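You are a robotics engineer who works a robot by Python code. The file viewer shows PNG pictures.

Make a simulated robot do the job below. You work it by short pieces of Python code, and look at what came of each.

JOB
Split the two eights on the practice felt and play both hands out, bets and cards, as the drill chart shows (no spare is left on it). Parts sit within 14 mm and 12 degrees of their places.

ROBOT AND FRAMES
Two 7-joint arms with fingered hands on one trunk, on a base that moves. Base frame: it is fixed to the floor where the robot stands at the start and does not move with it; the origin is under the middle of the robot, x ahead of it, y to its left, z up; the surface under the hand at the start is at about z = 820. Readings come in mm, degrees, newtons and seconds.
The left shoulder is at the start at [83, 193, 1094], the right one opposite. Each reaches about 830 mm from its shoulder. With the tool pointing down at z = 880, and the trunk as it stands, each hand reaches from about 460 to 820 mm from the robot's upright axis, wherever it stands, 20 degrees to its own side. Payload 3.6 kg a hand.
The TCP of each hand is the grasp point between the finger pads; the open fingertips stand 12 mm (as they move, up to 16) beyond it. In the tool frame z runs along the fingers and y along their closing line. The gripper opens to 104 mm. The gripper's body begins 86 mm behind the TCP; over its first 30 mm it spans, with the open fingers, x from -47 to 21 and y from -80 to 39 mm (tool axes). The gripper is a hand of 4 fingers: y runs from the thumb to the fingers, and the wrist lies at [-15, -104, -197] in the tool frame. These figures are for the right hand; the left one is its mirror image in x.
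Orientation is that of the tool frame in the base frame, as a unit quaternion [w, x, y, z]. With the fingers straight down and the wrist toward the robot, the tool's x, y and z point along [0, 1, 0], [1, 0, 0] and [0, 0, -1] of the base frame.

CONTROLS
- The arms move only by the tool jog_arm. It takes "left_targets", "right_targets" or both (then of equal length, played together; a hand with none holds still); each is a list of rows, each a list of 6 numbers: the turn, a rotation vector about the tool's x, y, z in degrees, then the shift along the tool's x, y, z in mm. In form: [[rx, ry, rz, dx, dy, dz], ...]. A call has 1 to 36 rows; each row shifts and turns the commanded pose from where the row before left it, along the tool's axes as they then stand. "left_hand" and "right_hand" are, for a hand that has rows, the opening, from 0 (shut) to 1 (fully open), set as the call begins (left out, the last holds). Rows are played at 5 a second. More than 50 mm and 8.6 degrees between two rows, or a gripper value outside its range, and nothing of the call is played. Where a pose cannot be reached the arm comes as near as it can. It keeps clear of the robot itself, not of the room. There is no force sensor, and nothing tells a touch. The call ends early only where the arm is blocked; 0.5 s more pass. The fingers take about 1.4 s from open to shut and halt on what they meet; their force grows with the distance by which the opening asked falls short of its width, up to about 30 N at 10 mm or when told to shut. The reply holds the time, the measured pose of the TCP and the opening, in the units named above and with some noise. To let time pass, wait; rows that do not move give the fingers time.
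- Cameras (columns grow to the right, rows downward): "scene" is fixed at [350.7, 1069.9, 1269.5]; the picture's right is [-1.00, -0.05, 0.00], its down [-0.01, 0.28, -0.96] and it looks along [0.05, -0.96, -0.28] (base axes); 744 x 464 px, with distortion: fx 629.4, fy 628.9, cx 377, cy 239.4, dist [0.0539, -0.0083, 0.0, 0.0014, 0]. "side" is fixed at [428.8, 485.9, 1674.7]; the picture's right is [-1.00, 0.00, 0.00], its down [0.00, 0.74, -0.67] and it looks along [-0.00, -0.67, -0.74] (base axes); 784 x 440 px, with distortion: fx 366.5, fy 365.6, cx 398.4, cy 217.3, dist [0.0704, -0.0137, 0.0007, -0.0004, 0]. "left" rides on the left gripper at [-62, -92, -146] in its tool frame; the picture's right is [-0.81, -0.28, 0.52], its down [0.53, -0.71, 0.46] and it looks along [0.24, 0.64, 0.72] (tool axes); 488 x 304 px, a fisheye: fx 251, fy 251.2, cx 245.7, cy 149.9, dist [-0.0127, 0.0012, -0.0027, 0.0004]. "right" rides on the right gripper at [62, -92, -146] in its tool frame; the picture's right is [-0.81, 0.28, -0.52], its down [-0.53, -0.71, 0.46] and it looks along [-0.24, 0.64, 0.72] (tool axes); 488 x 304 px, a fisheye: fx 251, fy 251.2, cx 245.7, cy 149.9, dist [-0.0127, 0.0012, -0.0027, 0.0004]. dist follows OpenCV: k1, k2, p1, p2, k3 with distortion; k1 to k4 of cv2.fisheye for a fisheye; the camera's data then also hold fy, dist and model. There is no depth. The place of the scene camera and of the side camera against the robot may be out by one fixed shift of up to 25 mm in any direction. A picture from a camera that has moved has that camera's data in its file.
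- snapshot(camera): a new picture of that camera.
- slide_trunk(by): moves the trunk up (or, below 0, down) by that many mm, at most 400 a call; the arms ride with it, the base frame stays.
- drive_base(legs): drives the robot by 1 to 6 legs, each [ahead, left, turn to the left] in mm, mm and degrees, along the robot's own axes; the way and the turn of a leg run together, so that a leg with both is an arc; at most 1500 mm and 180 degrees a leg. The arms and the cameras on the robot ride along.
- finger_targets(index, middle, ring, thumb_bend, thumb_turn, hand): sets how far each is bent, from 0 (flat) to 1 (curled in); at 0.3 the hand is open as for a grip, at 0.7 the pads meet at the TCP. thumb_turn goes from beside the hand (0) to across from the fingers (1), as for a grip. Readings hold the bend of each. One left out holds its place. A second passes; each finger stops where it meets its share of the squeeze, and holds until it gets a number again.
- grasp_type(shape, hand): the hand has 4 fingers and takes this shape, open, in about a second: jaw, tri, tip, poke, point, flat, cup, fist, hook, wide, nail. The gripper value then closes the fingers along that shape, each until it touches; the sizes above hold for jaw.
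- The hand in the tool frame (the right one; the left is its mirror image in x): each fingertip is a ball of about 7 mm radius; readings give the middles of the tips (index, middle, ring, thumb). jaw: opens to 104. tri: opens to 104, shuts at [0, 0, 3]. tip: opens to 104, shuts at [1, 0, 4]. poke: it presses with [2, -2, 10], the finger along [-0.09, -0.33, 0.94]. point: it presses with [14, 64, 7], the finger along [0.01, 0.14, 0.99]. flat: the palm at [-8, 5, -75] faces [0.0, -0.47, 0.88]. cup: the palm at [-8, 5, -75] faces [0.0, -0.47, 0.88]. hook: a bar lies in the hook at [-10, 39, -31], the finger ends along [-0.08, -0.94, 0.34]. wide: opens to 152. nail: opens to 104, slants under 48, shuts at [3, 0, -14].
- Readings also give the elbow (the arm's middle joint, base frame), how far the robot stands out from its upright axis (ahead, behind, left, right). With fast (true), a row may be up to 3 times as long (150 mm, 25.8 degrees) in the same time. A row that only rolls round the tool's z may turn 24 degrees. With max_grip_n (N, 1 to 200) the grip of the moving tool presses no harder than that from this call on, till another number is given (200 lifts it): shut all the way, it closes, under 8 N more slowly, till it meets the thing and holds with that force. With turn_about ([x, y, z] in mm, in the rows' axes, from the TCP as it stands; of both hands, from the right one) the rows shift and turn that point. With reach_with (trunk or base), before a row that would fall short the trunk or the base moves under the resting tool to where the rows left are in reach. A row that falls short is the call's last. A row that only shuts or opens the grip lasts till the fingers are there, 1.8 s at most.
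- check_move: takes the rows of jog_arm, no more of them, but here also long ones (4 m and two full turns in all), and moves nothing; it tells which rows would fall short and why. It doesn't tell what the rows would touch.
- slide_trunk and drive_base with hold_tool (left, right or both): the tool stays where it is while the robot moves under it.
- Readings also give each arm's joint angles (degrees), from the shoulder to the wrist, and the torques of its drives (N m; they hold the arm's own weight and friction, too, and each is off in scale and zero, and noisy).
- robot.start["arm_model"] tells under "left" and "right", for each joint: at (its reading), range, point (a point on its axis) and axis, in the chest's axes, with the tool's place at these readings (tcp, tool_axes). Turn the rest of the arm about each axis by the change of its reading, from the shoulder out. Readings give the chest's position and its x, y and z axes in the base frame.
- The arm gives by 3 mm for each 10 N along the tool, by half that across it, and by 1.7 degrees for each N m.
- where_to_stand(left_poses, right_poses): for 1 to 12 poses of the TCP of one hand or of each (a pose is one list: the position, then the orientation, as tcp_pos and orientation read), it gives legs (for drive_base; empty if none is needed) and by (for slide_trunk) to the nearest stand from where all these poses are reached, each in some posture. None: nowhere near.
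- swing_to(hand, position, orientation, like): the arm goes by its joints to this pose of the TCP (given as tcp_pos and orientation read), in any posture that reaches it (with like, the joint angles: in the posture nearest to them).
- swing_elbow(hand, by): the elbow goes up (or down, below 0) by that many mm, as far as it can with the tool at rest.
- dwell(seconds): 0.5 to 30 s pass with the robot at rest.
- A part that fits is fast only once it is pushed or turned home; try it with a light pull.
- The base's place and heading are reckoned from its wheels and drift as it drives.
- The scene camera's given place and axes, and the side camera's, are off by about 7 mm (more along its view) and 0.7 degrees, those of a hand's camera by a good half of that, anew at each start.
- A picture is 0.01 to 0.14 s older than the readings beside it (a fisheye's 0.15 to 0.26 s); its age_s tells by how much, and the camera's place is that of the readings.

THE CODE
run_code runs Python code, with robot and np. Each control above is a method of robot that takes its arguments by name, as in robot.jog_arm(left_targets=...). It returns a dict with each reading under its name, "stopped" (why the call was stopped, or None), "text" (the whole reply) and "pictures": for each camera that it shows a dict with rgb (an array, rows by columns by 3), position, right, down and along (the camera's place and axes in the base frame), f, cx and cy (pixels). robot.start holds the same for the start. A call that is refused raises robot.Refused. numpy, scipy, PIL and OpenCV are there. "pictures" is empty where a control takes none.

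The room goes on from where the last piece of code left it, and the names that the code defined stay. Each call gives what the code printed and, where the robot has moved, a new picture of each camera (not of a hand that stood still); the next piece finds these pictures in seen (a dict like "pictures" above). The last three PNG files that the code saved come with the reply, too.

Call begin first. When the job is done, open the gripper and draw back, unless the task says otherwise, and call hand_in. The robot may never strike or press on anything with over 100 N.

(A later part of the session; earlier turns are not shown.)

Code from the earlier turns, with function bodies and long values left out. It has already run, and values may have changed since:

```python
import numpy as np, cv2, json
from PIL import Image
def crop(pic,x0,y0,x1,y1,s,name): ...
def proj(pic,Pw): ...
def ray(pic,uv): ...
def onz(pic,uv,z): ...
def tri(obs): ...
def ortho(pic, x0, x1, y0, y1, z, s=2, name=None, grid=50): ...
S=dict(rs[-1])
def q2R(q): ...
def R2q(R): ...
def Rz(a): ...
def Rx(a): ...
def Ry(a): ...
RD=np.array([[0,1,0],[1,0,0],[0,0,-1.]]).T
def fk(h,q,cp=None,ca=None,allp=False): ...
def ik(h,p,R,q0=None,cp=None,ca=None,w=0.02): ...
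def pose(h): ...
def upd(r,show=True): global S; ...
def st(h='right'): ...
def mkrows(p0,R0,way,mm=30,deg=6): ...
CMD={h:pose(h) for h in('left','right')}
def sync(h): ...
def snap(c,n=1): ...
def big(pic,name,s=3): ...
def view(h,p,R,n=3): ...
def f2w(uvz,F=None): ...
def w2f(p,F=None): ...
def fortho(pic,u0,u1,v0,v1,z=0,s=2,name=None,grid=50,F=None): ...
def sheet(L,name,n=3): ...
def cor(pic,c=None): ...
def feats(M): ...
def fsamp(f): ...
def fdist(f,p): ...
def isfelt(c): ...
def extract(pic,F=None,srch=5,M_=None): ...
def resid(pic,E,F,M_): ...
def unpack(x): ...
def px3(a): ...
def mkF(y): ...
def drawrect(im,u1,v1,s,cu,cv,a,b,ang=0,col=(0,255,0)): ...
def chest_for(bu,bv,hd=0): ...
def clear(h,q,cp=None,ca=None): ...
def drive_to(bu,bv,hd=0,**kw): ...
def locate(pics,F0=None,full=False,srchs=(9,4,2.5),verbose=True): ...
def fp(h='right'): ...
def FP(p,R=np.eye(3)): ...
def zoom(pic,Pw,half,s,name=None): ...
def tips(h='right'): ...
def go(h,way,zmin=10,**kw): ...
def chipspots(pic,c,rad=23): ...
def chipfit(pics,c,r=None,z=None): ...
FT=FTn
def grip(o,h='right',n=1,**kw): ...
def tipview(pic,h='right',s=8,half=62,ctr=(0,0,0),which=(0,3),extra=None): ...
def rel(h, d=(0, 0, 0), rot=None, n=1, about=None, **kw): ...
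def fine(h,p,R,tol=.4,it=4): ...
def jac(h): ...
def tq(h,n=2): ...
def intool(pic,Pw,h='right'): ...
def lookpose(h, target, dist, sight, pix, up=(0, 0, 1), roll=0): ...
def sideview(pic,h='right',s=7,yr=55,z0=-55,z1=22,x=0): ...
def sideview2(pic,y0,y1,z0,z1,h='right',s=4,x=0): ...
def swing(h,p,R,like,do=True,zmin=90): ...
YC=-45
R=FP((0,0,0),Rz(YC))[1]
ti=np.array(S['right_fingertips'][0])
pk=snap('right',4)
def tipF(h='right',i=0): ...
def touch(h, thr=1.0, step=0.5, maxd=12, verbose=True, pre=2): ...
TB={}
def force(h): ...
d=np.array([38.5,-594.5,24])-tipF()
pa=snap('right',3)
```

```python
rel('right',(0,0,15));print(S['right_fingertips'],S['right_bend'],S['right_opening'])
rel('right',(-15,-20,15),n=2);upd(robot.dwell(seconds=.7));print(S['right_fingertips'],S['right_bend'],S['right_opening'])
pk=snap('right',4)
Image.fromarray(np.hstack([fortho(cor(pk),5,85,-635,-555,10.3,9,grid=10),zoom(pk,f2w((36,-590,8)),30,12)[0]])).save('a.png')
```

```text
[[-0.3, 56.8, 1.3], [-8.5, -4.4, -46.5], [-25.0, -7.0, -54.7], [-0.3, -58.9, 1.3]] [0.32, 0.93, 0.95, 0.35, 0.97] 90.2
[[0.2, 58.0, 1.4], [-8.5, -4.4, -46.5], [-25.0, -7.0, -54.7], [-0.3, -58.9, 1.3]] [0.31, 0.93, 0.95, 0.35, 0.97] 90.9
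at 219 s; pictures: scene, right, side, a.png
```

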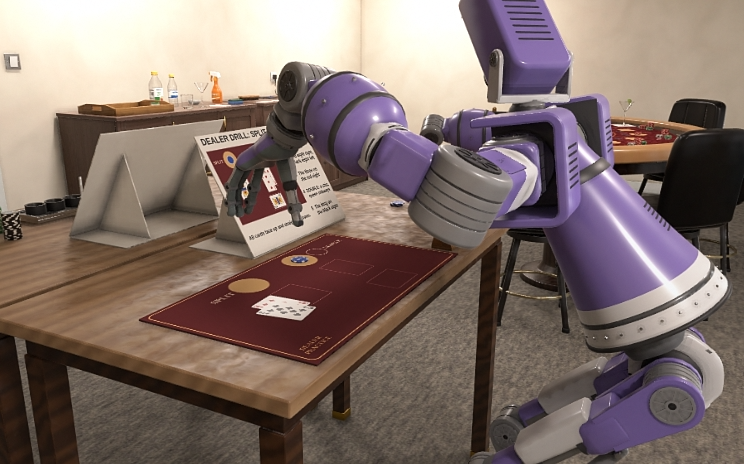

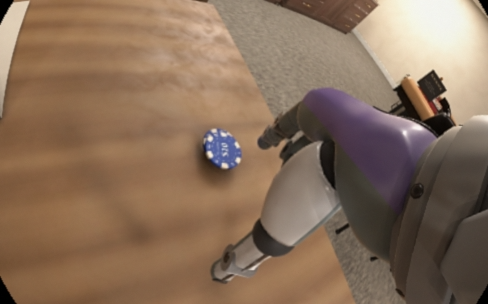

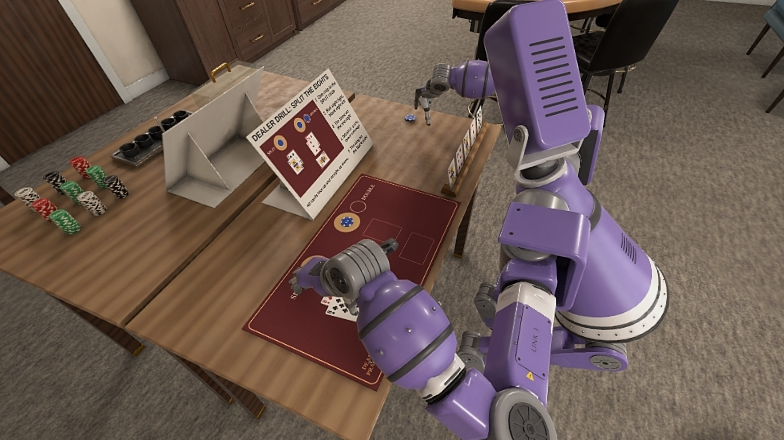

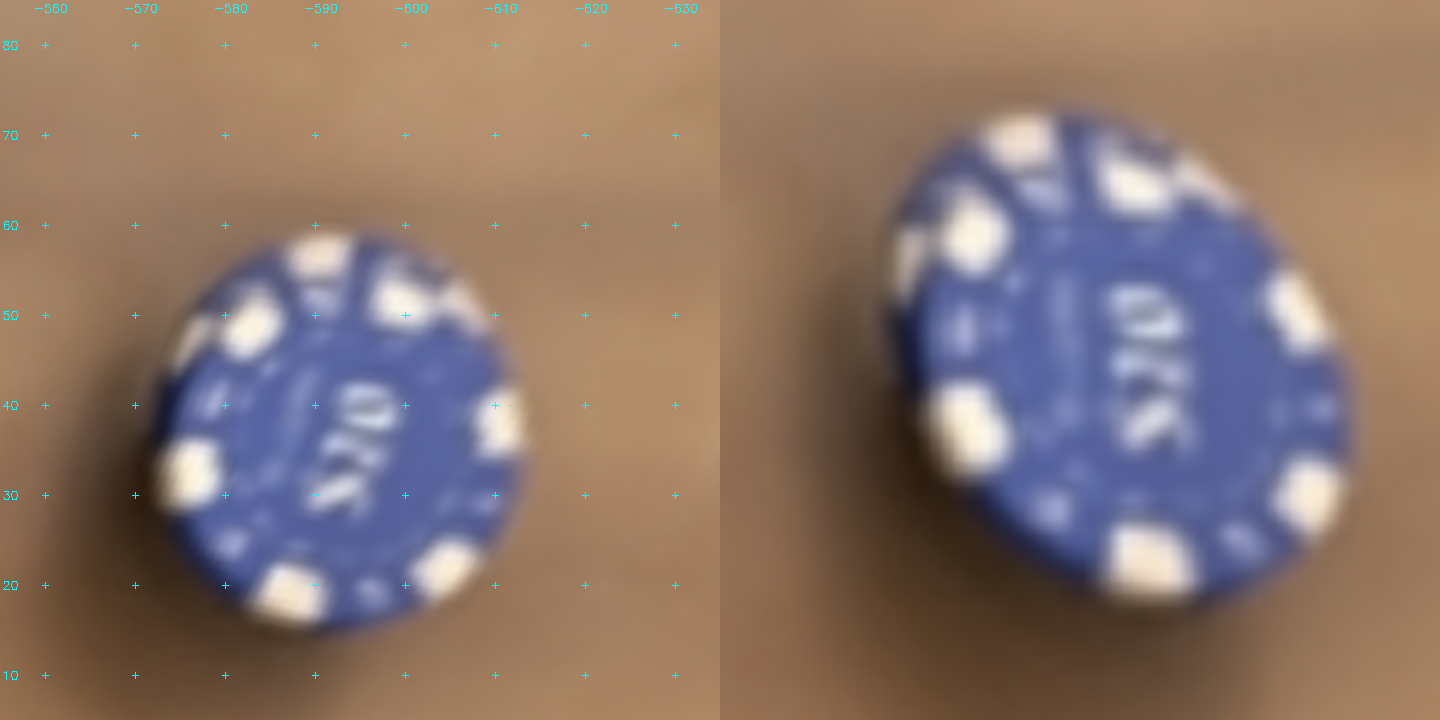

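```python
grip(0.78,n=3,max_grip_n=2)
def goto_meas(h,pf,Rf=None,n=2):
    # move by the difference between the reading and the felt target
    upd(robot.dwell(seconds=.5));p,R=fp(h);rot=None if Rf is None else (Rf@RD)@R.T
    rel(h,np.array(pf)-p,rot,n=n)
goto_meas('right',(44.3,-599.8,45),Rz(YC),n=4);goto_meas('right',(44.3,-599.8,25),n=3);print(fp()[0].round(1),w2f(CMD['right'][0]).round(1))
goto_meas('right',(44.3,-599.8,12),n=4);upd(robot.dwell(seconds=.5));print(fp()[0].round(1),w2f(CMD['right'][0]).round(1),tips()[[0,3]].round(1))
ims=[tipview(snap('right',2),s=4)]
for o in(0.62,0.52,0.46,0.41):
    grip(o,n=3);upd(robot.dwell(seconds=.5));ims.append(tipview(snap('right',2),s=4))
sheet(ims,'a.png',3)
```

```text
grip 0.78 81.4 [0.39, 0.94, 0.96, 0.39, 0.99] [0.3, 46.6, 3.6] [0.0, -47.6, 2.9]
[  44.9 -601.1   26.1] [  43.6 -602.2   24.8]
[  44.9 -600.8   11.3] [  43.  -601.    10.8] [[  78.9 -634.5    6.9]
 [  10.5 -565.7    8.3]]
grip 0.62 63.6 [0.45, 0.93, 0.95, 0.45, 1.0] [-0.5, 39.1, 3.9] [0.1, -41.4, 3.1]
grip 0.52 54.5 [0.49, 0.93, 0.95, 0.49, 1.0] [-0.3, 33.4, 4.3] [-0.5, -34.7, 2.8]
grip 0.46 48.3 [0.51, 0.93, 0.95, 0.51, 1.0] [0.6, 30.7, 4.8] [0.2, -31.5, 3.2]
grip 0.41 43.2 [0.53, 0.93, 0.95, 0.54, 1.0] [0.3, 28.3, 4.1] [-0.4, -28.7, 3.4]
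at 235 s; pictures: scene, right, side, a.png
```

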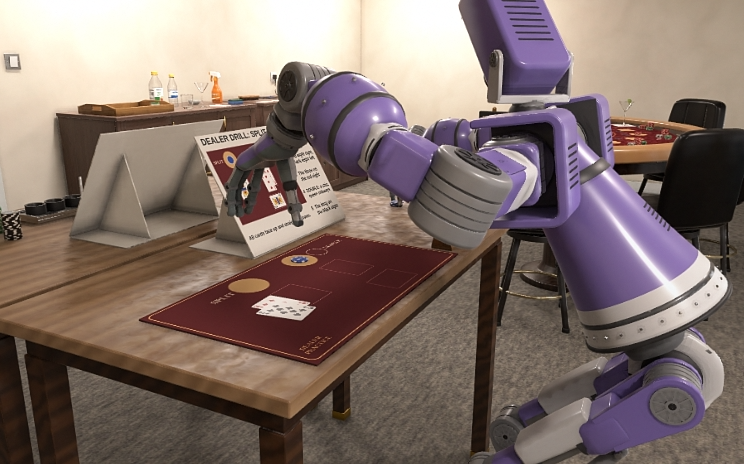

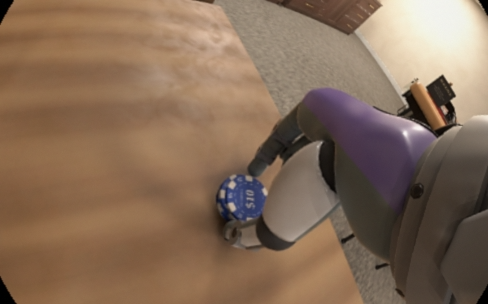

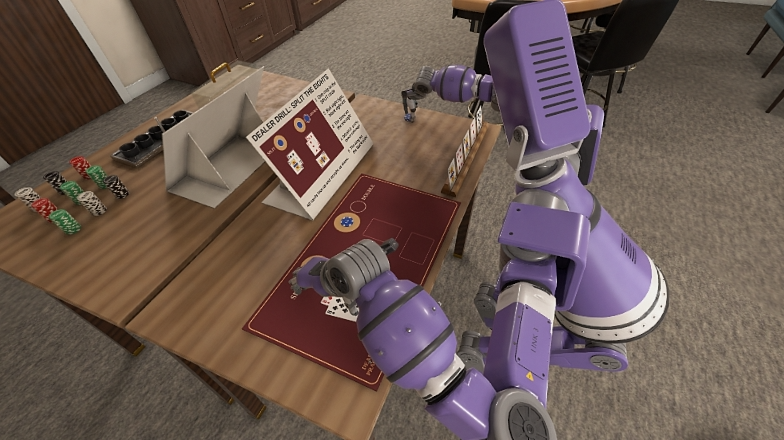

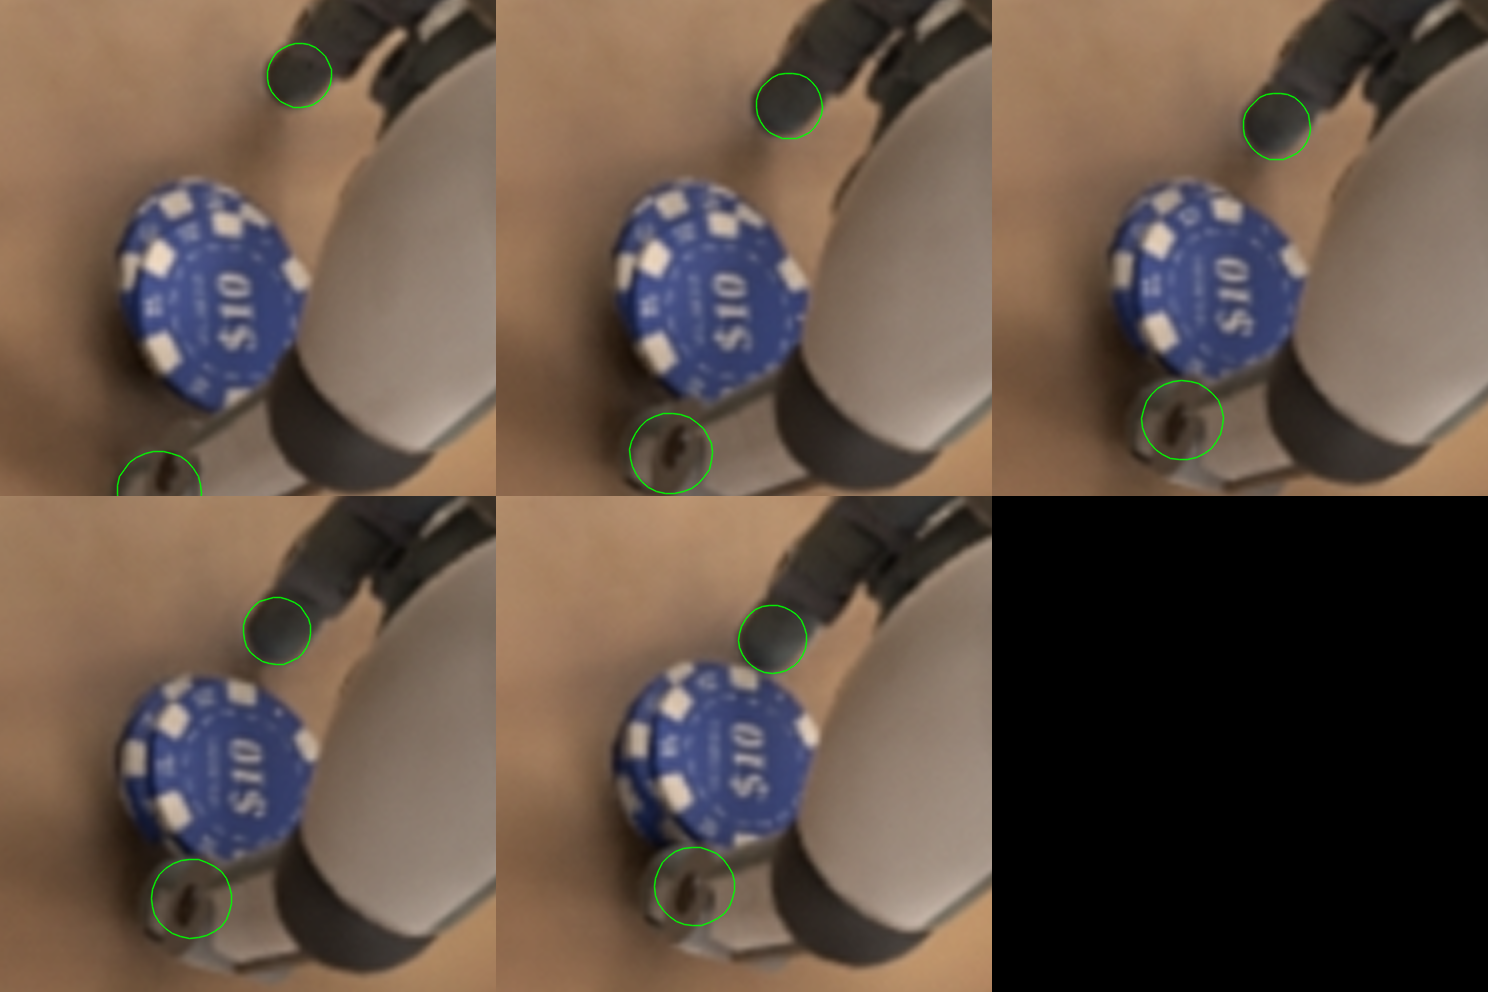

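```python
grip(0.62,n=3);rel('right',(0,0,25),n=3);upd(robot.dwell(seconds=.6));pk=snap('right',4)
y,n,e=chipfit([pk],f2w((42,-602,10.3)),z=10.3);print(y.round(1),n,e)
def ring(im,u1,v1,s,c,r=19.5,col=(0,255,0)): cv2.circle(im,(int((v1-c[1])*s*16),int((u1-c[0])*s*16)),int(r*s*16),col,1,cv2.LINE_AA,4)
a=fortho(cor(pk),5,85,-640,-560,10.3,9,grid=10);ring(a,85,-560,9,y);b=fortho(cor(pk),5,85,-640,-560,7,9,grid=10)
Image.fromarray(np.hstack([a,b])).save('a.png')
```

```text
grip 0.62 62.0 [0.45, 0.93, 0.95, 0.47, 1.0] [0.2, 38.4, 3.9] [-0.5, -40.1, 2.9]
[ 4.320e+01 -6.029e+02  1.030e+01 -4.000e-01  1.700e+01] [6] 0.15
at 238 s; pictures: scene, right, side, a.png
```

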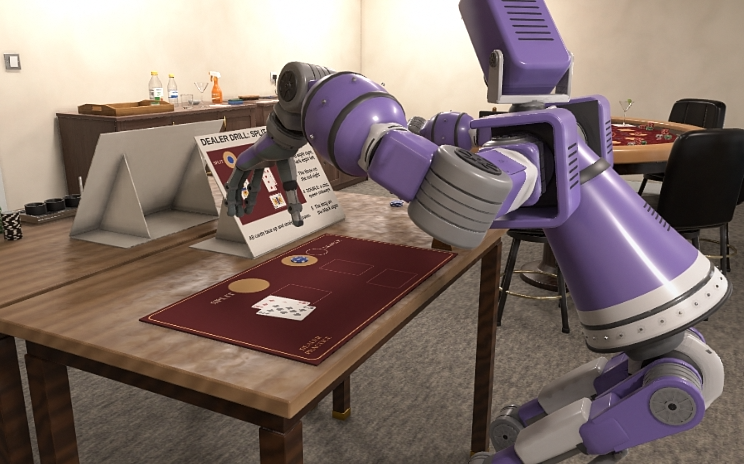

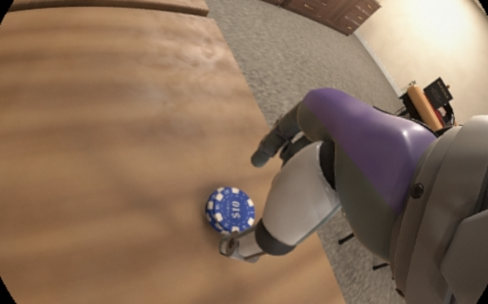

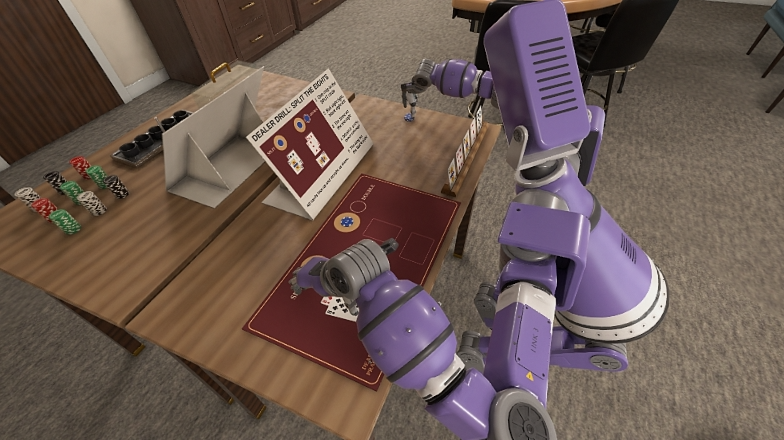

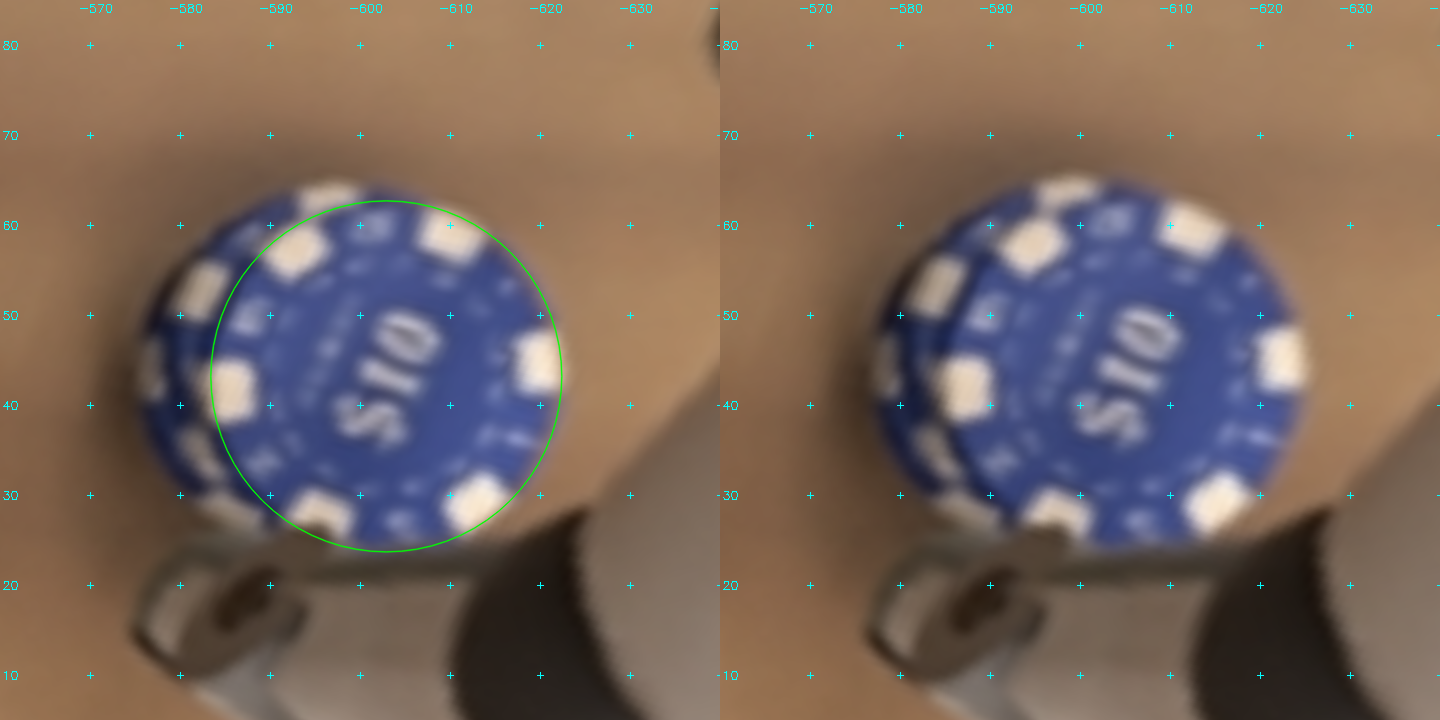

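```python
grip(1.0,n=5,max_grip_n=2);upd(robot.dwell(seconds=1));print(S['right_fingertips'])
def tipto(pf,n=3,h='right',i=0):
    upd(robot.dwell(seconds=.5));rel(h,np.array(pf)-tipF(h,i),n=n)
def pushchip(c,ztop,dist,ang=-135):
    dv=np.array([np.cos(np.radians(ang)),np.sin(np.radians(ang)),0]);c=np.array([c[0],c[1],ztop+5.0])
    tipto(c-32*dv+[0,0,18],n=5);tipto(c-32*dv+[0,0,4],n=3);tipto(c-31*dv,n=2);upd(robot.dwell(seconds=.5));print('start',tipF().round(1),(c-31*dv).round(1))
    ims=[tipview(snap('right',2),ctr=(0,55,0),half=40,s=6)]
    for k in(24.4-dist*.4,24.4-dist):
        tipto(c-k*dv,n=5);upd(robot.dwell(seconds=.5));print(tipF().round(1),S['right_fingertips'][0]);ims.append(tipview(snap('right',2),ctr=(0,55,0),half=40,s=6))
    rel('right',-2*dv+[0,0,25],n=2)
    return ims
ims=pushchip((43.2,-602.9),10.3,9);sheet(ims,'a.png')
```

```text
grip 1.0 103.1 [0.31, 0.93, 0.95, 0.3, 0.97] [-0.4, 58.0, 3.2] [-0.6, -59.1, 1.5]
[[-0.4, 58.0, 3.2], [-9.1, -4.6, -46.6], [-24.9, -6.6, -55.6], [-0.6, -59.1, 1.5]]
start [  65.7 -578.4   14.3] [  65.1 -581.    15.3]
[  58.4 -588.7   14.8] [-0.4, 58.0, 3.2]
[  51.8 -592.3   15.8] [-0.5, 57.7, 2.8]
at 252 s; pictures: scene, right, side, a.png
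```

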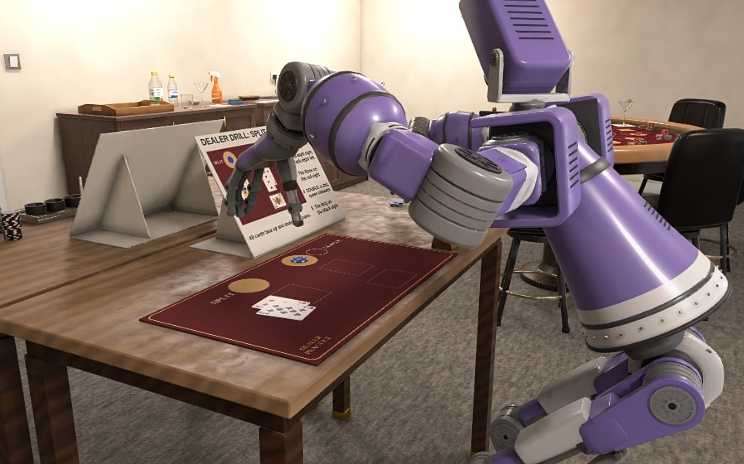

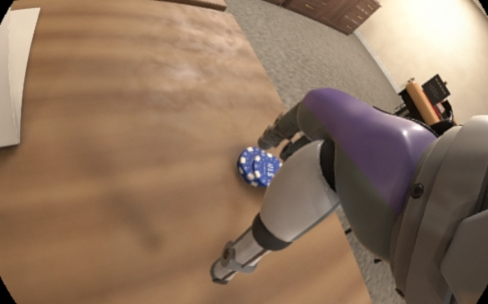

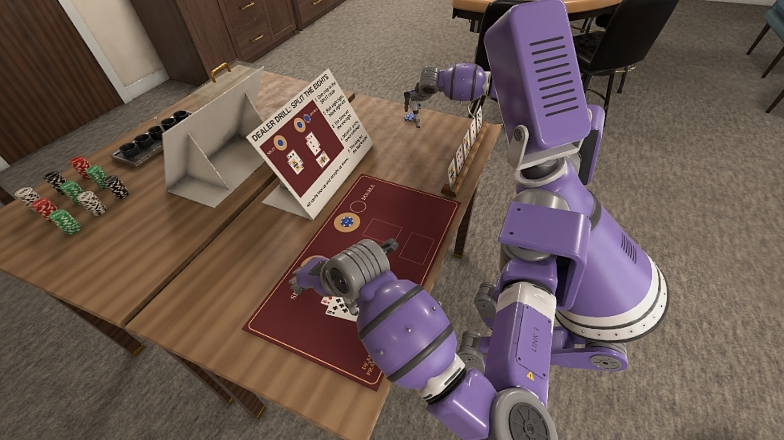

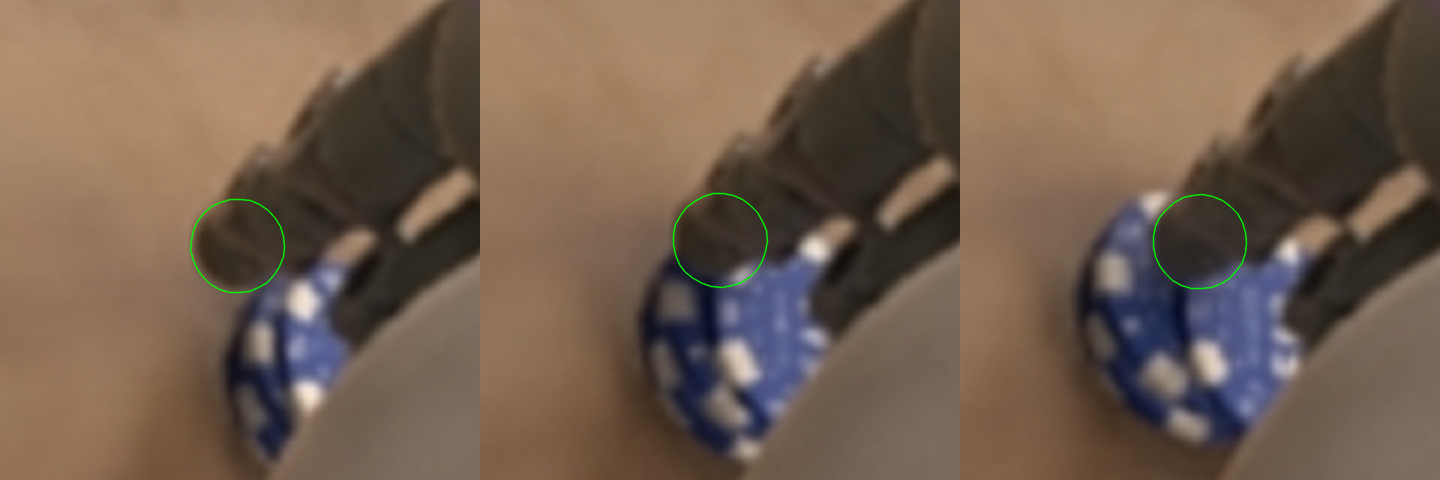

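```python
grip(0.58,n=1)
goto_meas('right',(36.5,-609,38),Rz(YC)@Ry(-1.3),n=5);upd(robot.dwell(seconds=.7));pk=snap('right',4)
y,n,e=chipfit([pk],f2w((36.5,-609,10.3)),z=10.3);print(y.round(1),n,e,intool(pk,f2w(y[:3])).round(1));c1=y[:3].copy()
a=fortho(cor(pk),5,85,-640,-560,10.3,9,grid=10);ring(a,85,-560,9,y)
goto_meas('right',(c1[0],c1[1],24),n=4);goto_meas('right',(c1[0],c1[1],12.6),n=5);upd(robot.dwell(seconds=.7));pk=snap('right',4)
y,n,e=chipfit([pk],f2w(c1),r=16.95);print(y.round(1),n,e,'in tool',intool(pk,f2w(y[:3])).round(1),'tcp',fp()[0].round(1),tips()[[0,3]].round(1))
Image.fromarray(np.hstack([a,tipview(pk,s=6,half=60)])).save('a.png')
```

```text
grip 0.58 60.8 [0.47, 0.93, 0.95, 0.46, 1.0] [-0.2, 36.5, 3.8] [-0.1, -38.2, 2.6]
[ 3.530e+01 -6.082e+02  1.030e+01 -5.000e-01  1.690e+01] [6] 0.13 [-2.2 -2.  32.3]
[ 3.630e+01 -6.074e+02  1.080e+01 -5.000e-01  1.700e+01] [6] 0.12 in tool [2.8 0.6 2.2] tcp [  33.8 -609.    13. ] [[  60.1 -634.6   10.3]
 [   6.9 -581.9    9.7]]
at 261 s; pictures: scene, right, side, a.png
```

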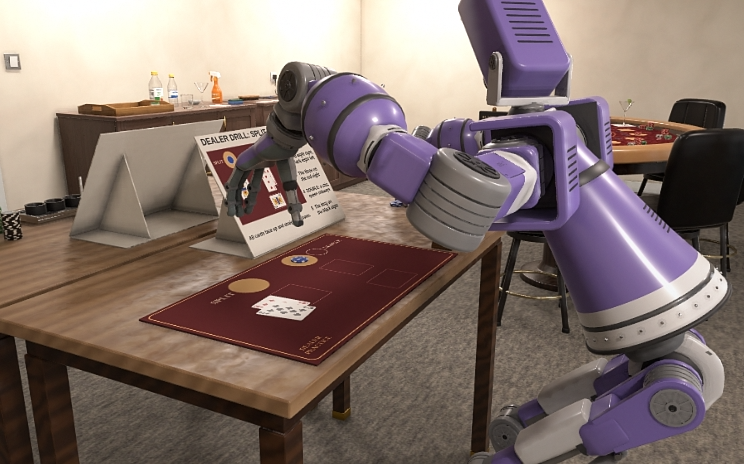

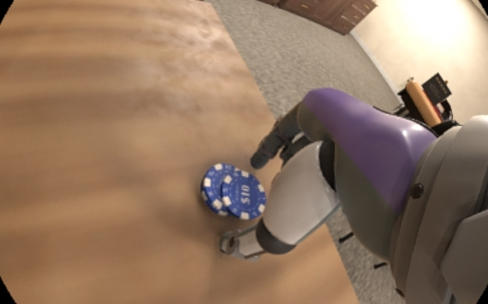

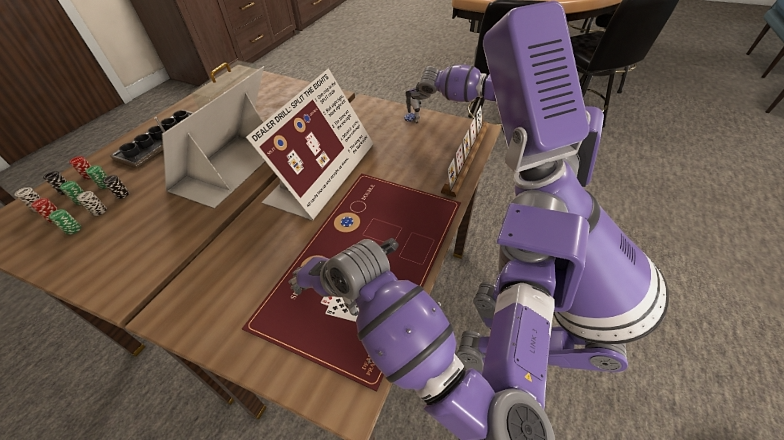

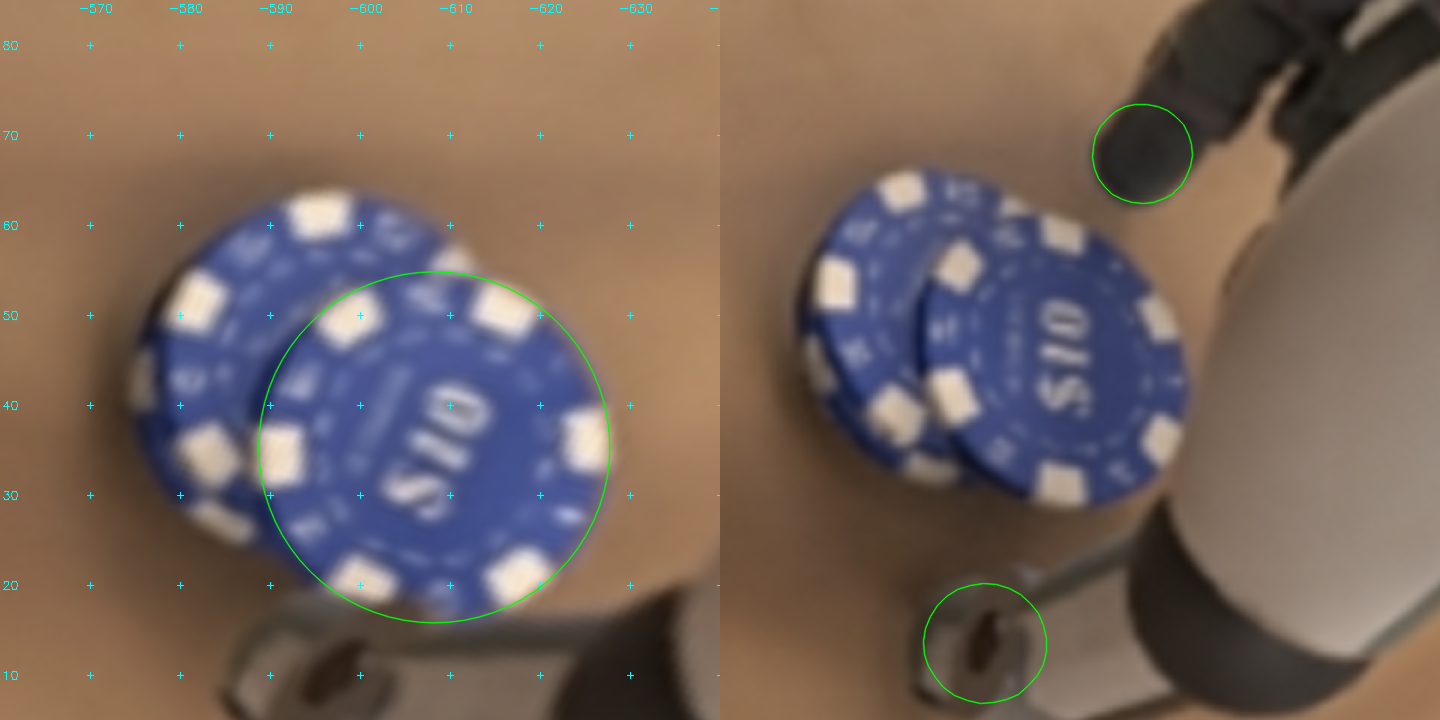

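```python
def servo_chip(c,want,tol=(.8,1.2,.5),it=5):
    for i in range(it):
        upd(robot.dwell(seconds=.6));pk=snap('right',3);y,n,e=chipfit([pk],f2w(c),r=16.95);t=intool(pk,f2w(y[:3]));print('chip in tool',t.round(1),n,e)
        d=t-np.array(want)
        if (np.abs(d)<tol).all() or i==it-1: break
        assert np.abs(d).max()<6
        rel('right',fp()[1]@d*.8)
    return pk
pk=servo_chip(c1,(0,-.5,1.6))
grip(0.46,n=2);grip(0.0,n=6,max_grip_n=3);upd(robot.dwell(seconds=.5));print(S['right_opening'],S['right_fingertips']);p1=snap('right',2)
rel('right',(0,0,6),n=2);upd(robot.dwell(seconds=.5));print(S['right_opening'],S['right_fingertips']);p2=snap('right',2)
upd(robot.dwell(seconds=2));print(S['right_opening'],S['right_fingertips']);p3=snap('right',2)
sheet([tipview(p,s=5,half=48) for p in(p1,p2,p3)],'a.png')
```

```text
chip in tool [2.7 0.5 2.2] [6] 0.11
chip in tool [ 0.1 -1.4  2.9] [6] 0.28
chip in tool [1.2 0.7 0.9] [5] 0.15
chip in tool [-1.5 -2.1  4.3] [5] 0.17
chip in tool [-0.7 -1.8 -1.3] [4] 0.1
grip 0.46 47.3 [0.51, 0.93, 0.95, 0.52, 1.0] [-0.5, 31.5, 4.2] [0.5, -32.7, 3.4]
grip 0.0 23.8 [0.63, 0.97, 0.99, 0.61, 1.0] [-0.7, 15.2, 3.1] [0.3, -16.7, 1.7]
21.5 [[-0.7, 15.2, 3.1], [-9.2, -4.1, -53.7], [-25.7, -6.2, -60.3], [0.5, -17.2, 2.7]]
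0.2 [[1.3, 7.2, 5.2], [-9.0, -4.0, -48.4], [-25.0, -7.5, -56.0], [0.6, -9.4, 3.5]]
0.2 [[2.4, 6.0, 3.4], [-8.9, -3.5, -52.3], [-25.3, -5.4, -60.1], [0.5, -9.4, 2.5]]
at 273 s; pictures: scene, right, side, a.png
```

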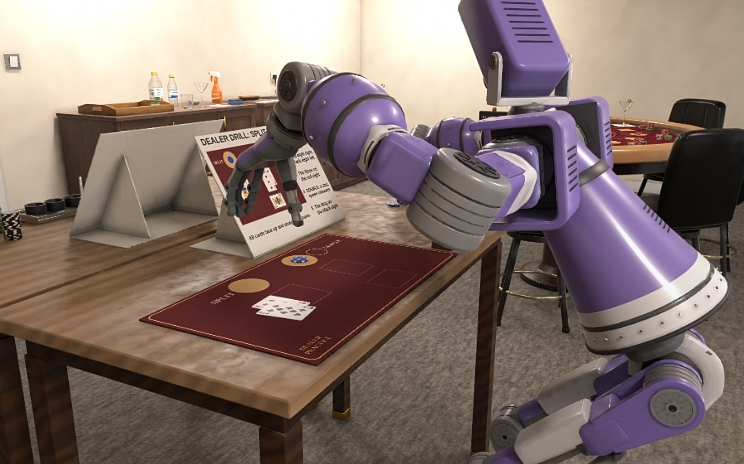

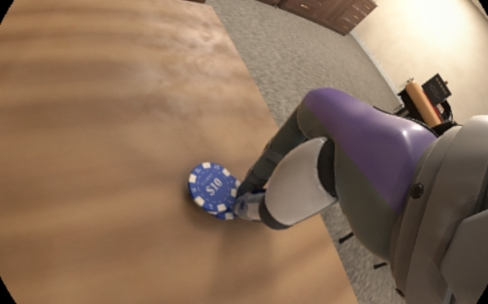

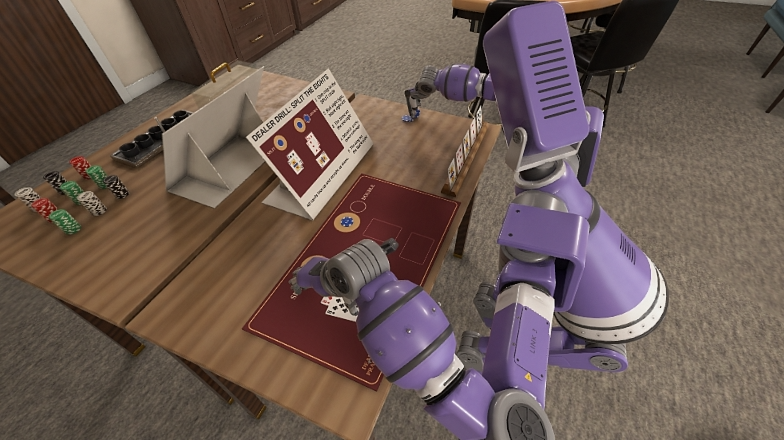

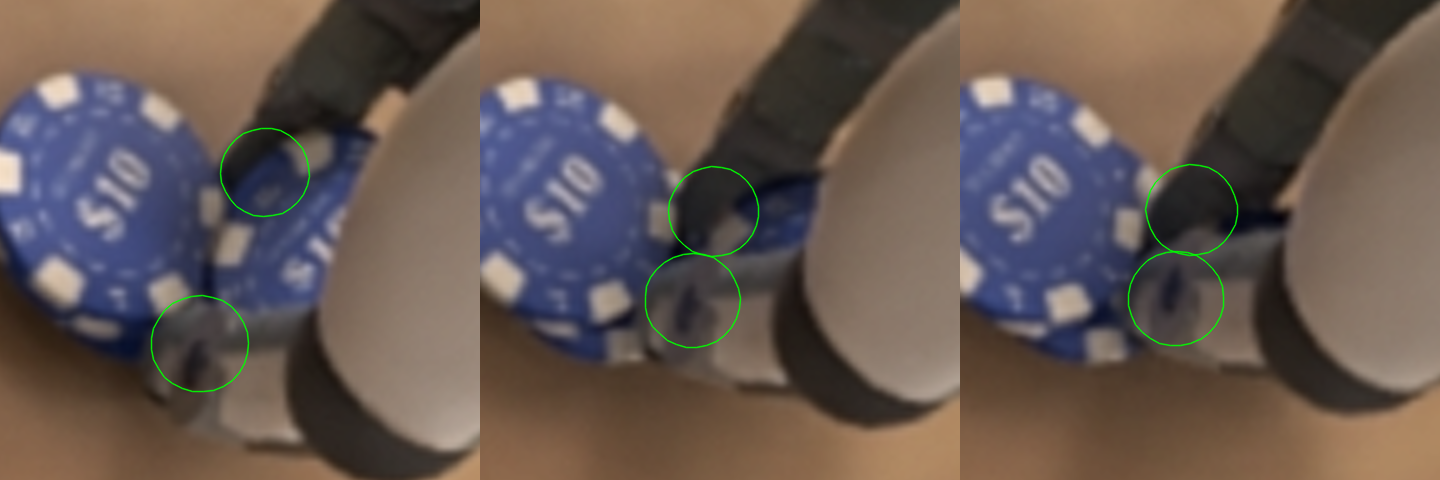

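```python
a=zoom(snap('scene',4),f2w((40,-605,15)),20,12)[0];b=zoom(snap('side',4),f2w((40,-605,15)),20,12)[0]
rel('right',(0,0,30),n=6);upd(robot.dwell(seconds=.5));print(S['right_opening'],S['right_fingertips']);p4=snap('right',3)
c=zoom(snap('scene',4),f2w((40,-605,15)),20,12)[0];d=zoom(snap('side',4),f2w((40,-605,15)),20,12)[0]
sheet([a,b,tipview(p3,s=4,half=60),c,d,tipview(p4,s=4,half=60)],'a.png')
```

```text
0.2 [[2.4, 6.0, 3.4], [-8.9, -3.5, -52.3], [-25.3, -5.4, -60.1], [0.5, -9.4, 2.5]]
at 275 s; pictures: scene, right, side, a.png
```

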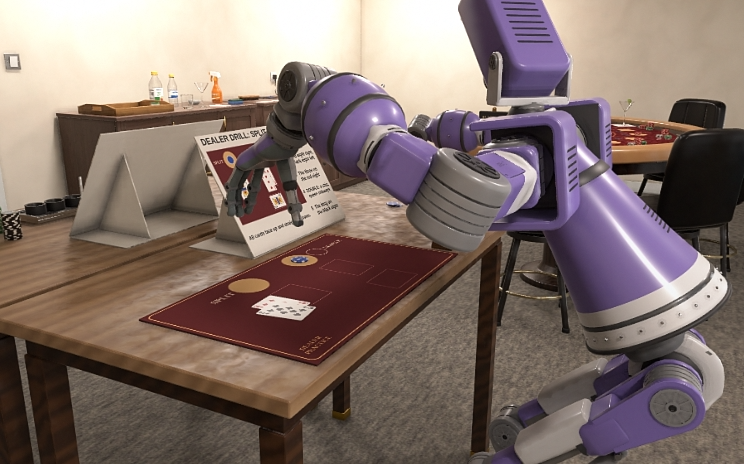

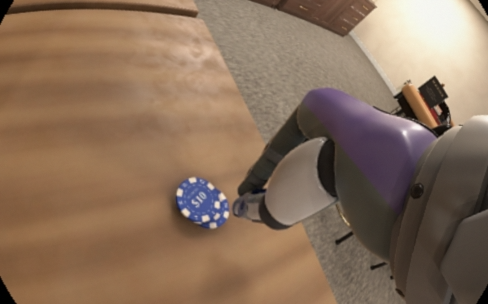

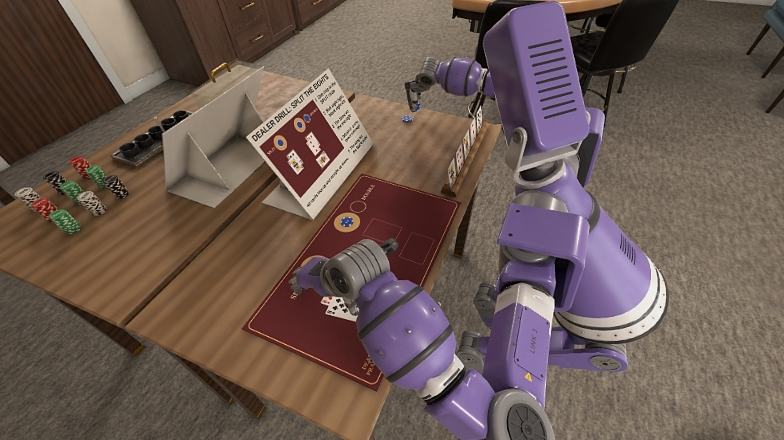

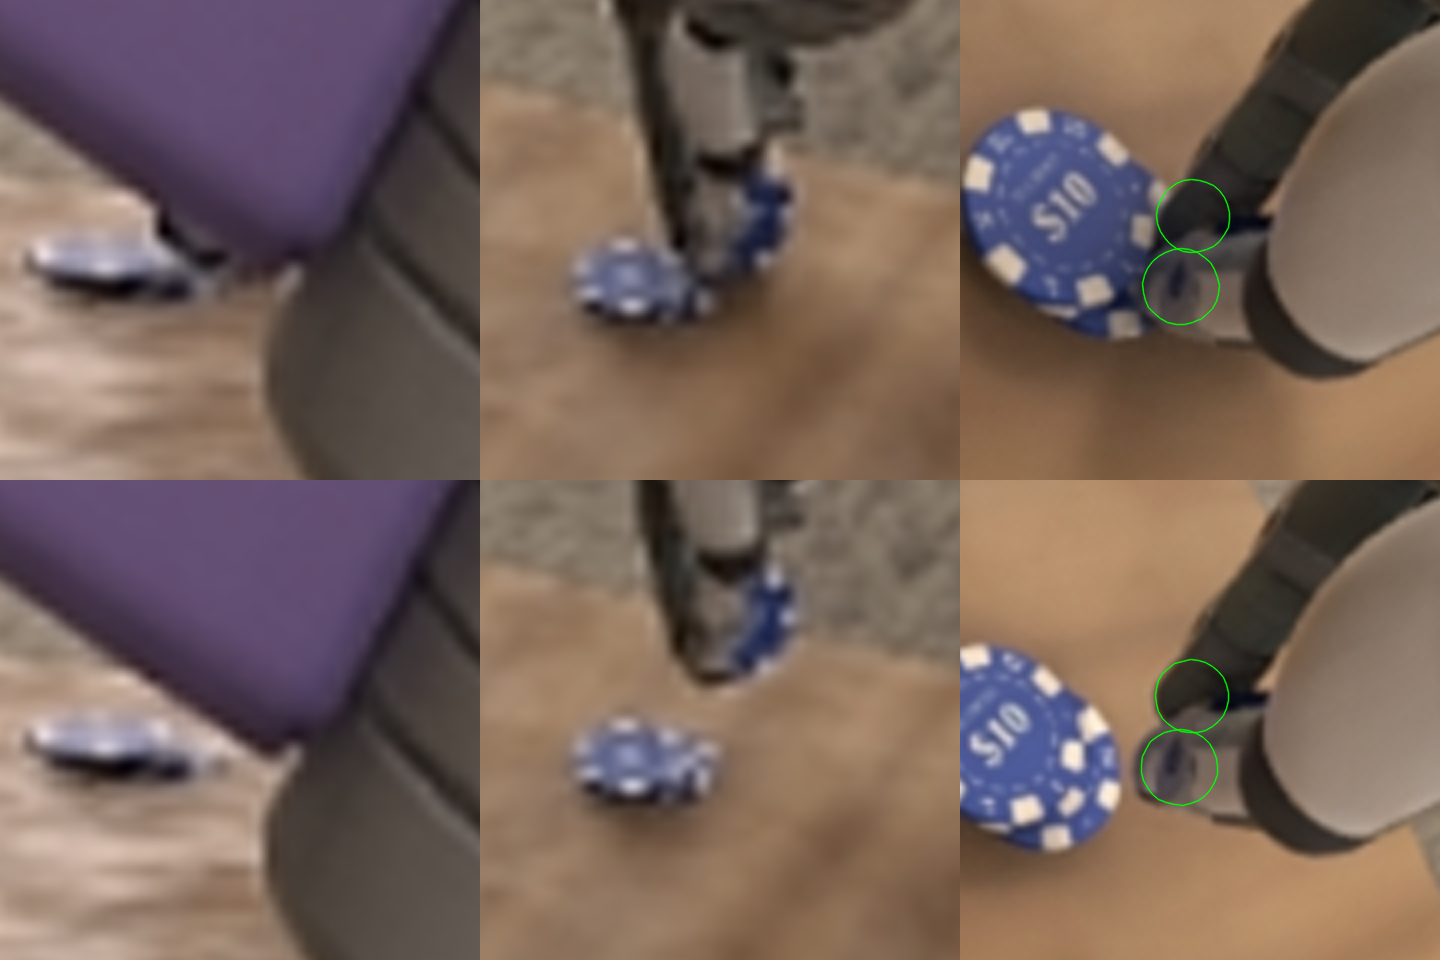

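```python
go('right',[FP((-10,-500,50),Rz(-30)),FP((-60,-300,50),Rz(0)),FP((-70,-120,50),Rz(20))],mm=15,deg=3)
print(S['right_opening'],S['right_fingertips'])
upd(robot.dwell(seconds=.5))
pt=pose('right')[0]
sheet([zoom(snap('scene',5),pt,30,8)[0],zoom(snap('side',5),pt,20,12)[0],tipview(snap('right',3),s=4,half=60)],'a.png')
```

```text
right err [ 0.8 -0.1  0.4] [ 0.3  0.1 -0. ] open 0.2 q [114.9, 44.5, -84.9, 120.9, 53.3, -72.4, 60.4]
0.2 [[2.4, 6.0, 3.4], [-8.9, -3.5, -52.3], [-25.3, -5.4, -60.1], [0.5, -9.4, 2.5]]
at 283 s; pictures: scene, right, side, a.png
```

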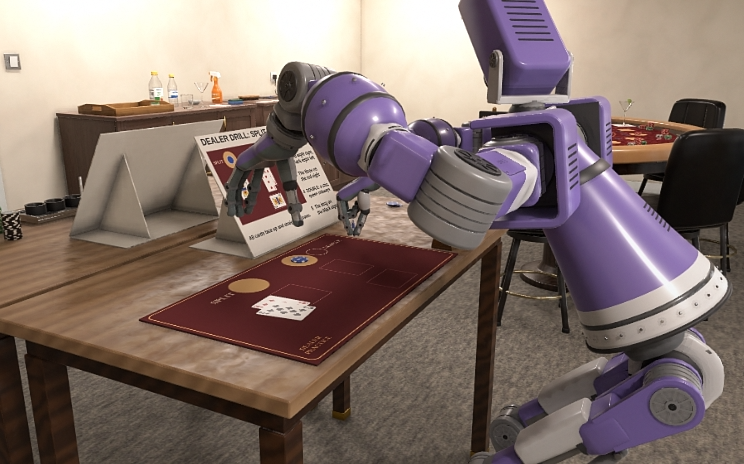

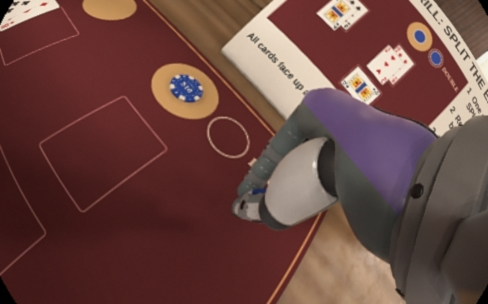

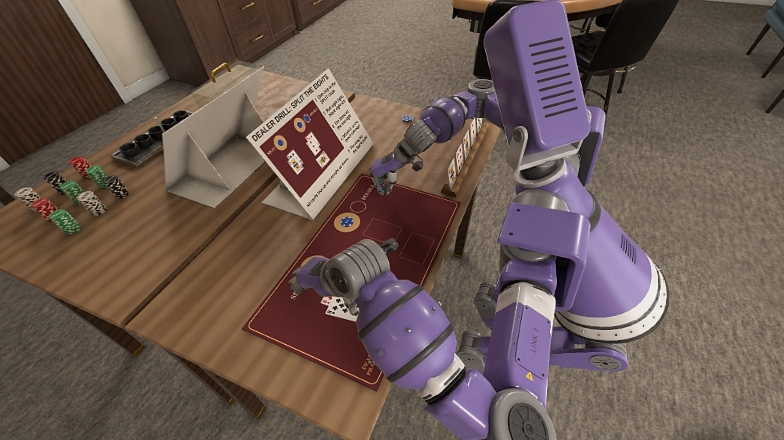

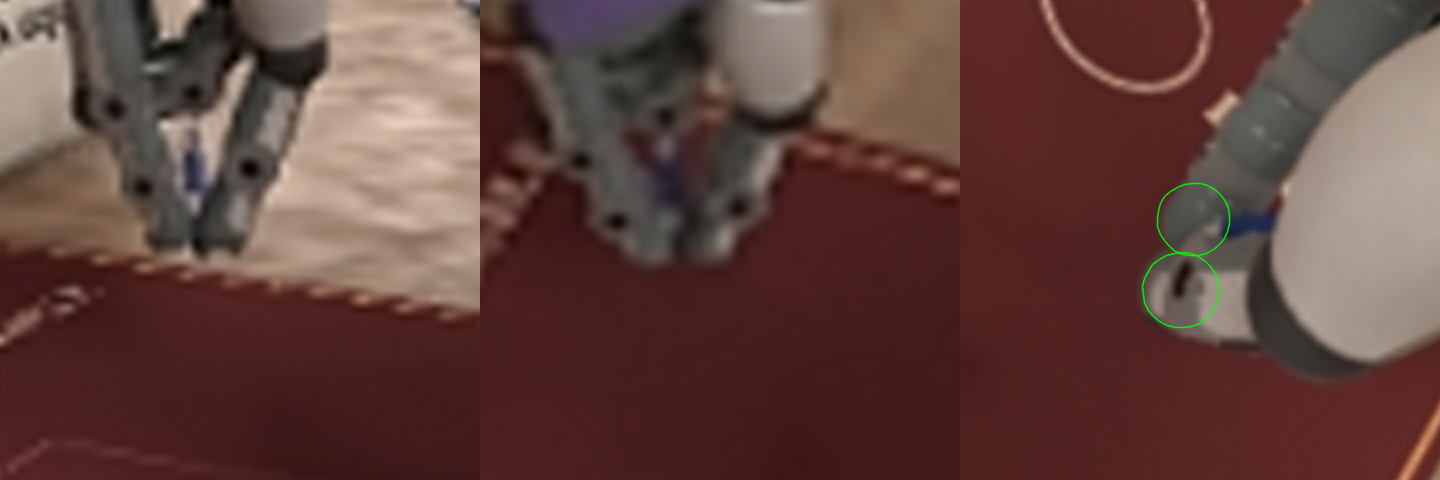

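```python
go('right',FP((-70,20,55),Rz(65)),mm=15,deg=4)
for dist,roll in((200,0),(200,-25),(230,0)):
    pL,RL=lookpose('left',(-60,15,62),dist,(0.15,-.8,-.55),(410,150),roll=roll)
    q,e=ik('left',pL,RL);print(roll,w2f(pL).round(),(FT['R'].T@RL).T.round(2).tolist(),q,e,clear('left',q),w2f(np.array(S['left_fingertips'])@RL.T+pL).round().tolist())
```

```text
right err [1.  0.1 0.8] [ 0.1  0.1 -0. ] open 0.2 q [116.5, 24.9, -85.1, 99.3, 78.0, -56.5, 10.9]
0 [ 41.  64. 126.] [[0.89, 0.41, 0.19], [0.24, -0.78, 0.58], [0.39, -0.47, -0.79]] [ 86.8  47.1 -43.4  89.5 111.5 -46.2 -57.8] 0.0 (array([-305.,  357.,  154.]), array([-47., 245., 224.])) [[50.0, 14.0, 157.0], [67.0, 21.0, 160.0], [80.0, 29.0, 166.0], [28.0, 109.0, 90.0]]
-25 [41. 92. 85.] [[0.77, 0.62, -0.14], [0.6, -0.64, 0.48], [0.21, -0.46, -0.87]] [ 89.3  51.7 -52.2  89.  106.6 -41.5 -31.6] 0.0 (array([-314.,  372.,  168.]), array([-51., 258., 204.])) [[72.0, 49.0, 112.0], [86.0, 59.0, 109.0], [99.0, 71.0, 110.0], [6.0, 129.0, 55.0]]
0 [ 37.  88. 143.] [[0.89, 0.41, 0.19], [0.24, -0.78, 0.58], [0.39, -0.47, -0.79]] [ 87.2  49.8 -41.3  89.5 114.2 -49.1 -58.6] 0.0 (array([-312.,  368.,  162.]), array([-52., 269., 241.])) [[45.0, 39.0, 174.0], [62.0, 45.0, 177.0], [76.0, 54.0, 183.0], [24.0, 134.0, 107.0]]
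at 286 s; pictures: scene, right, side
```

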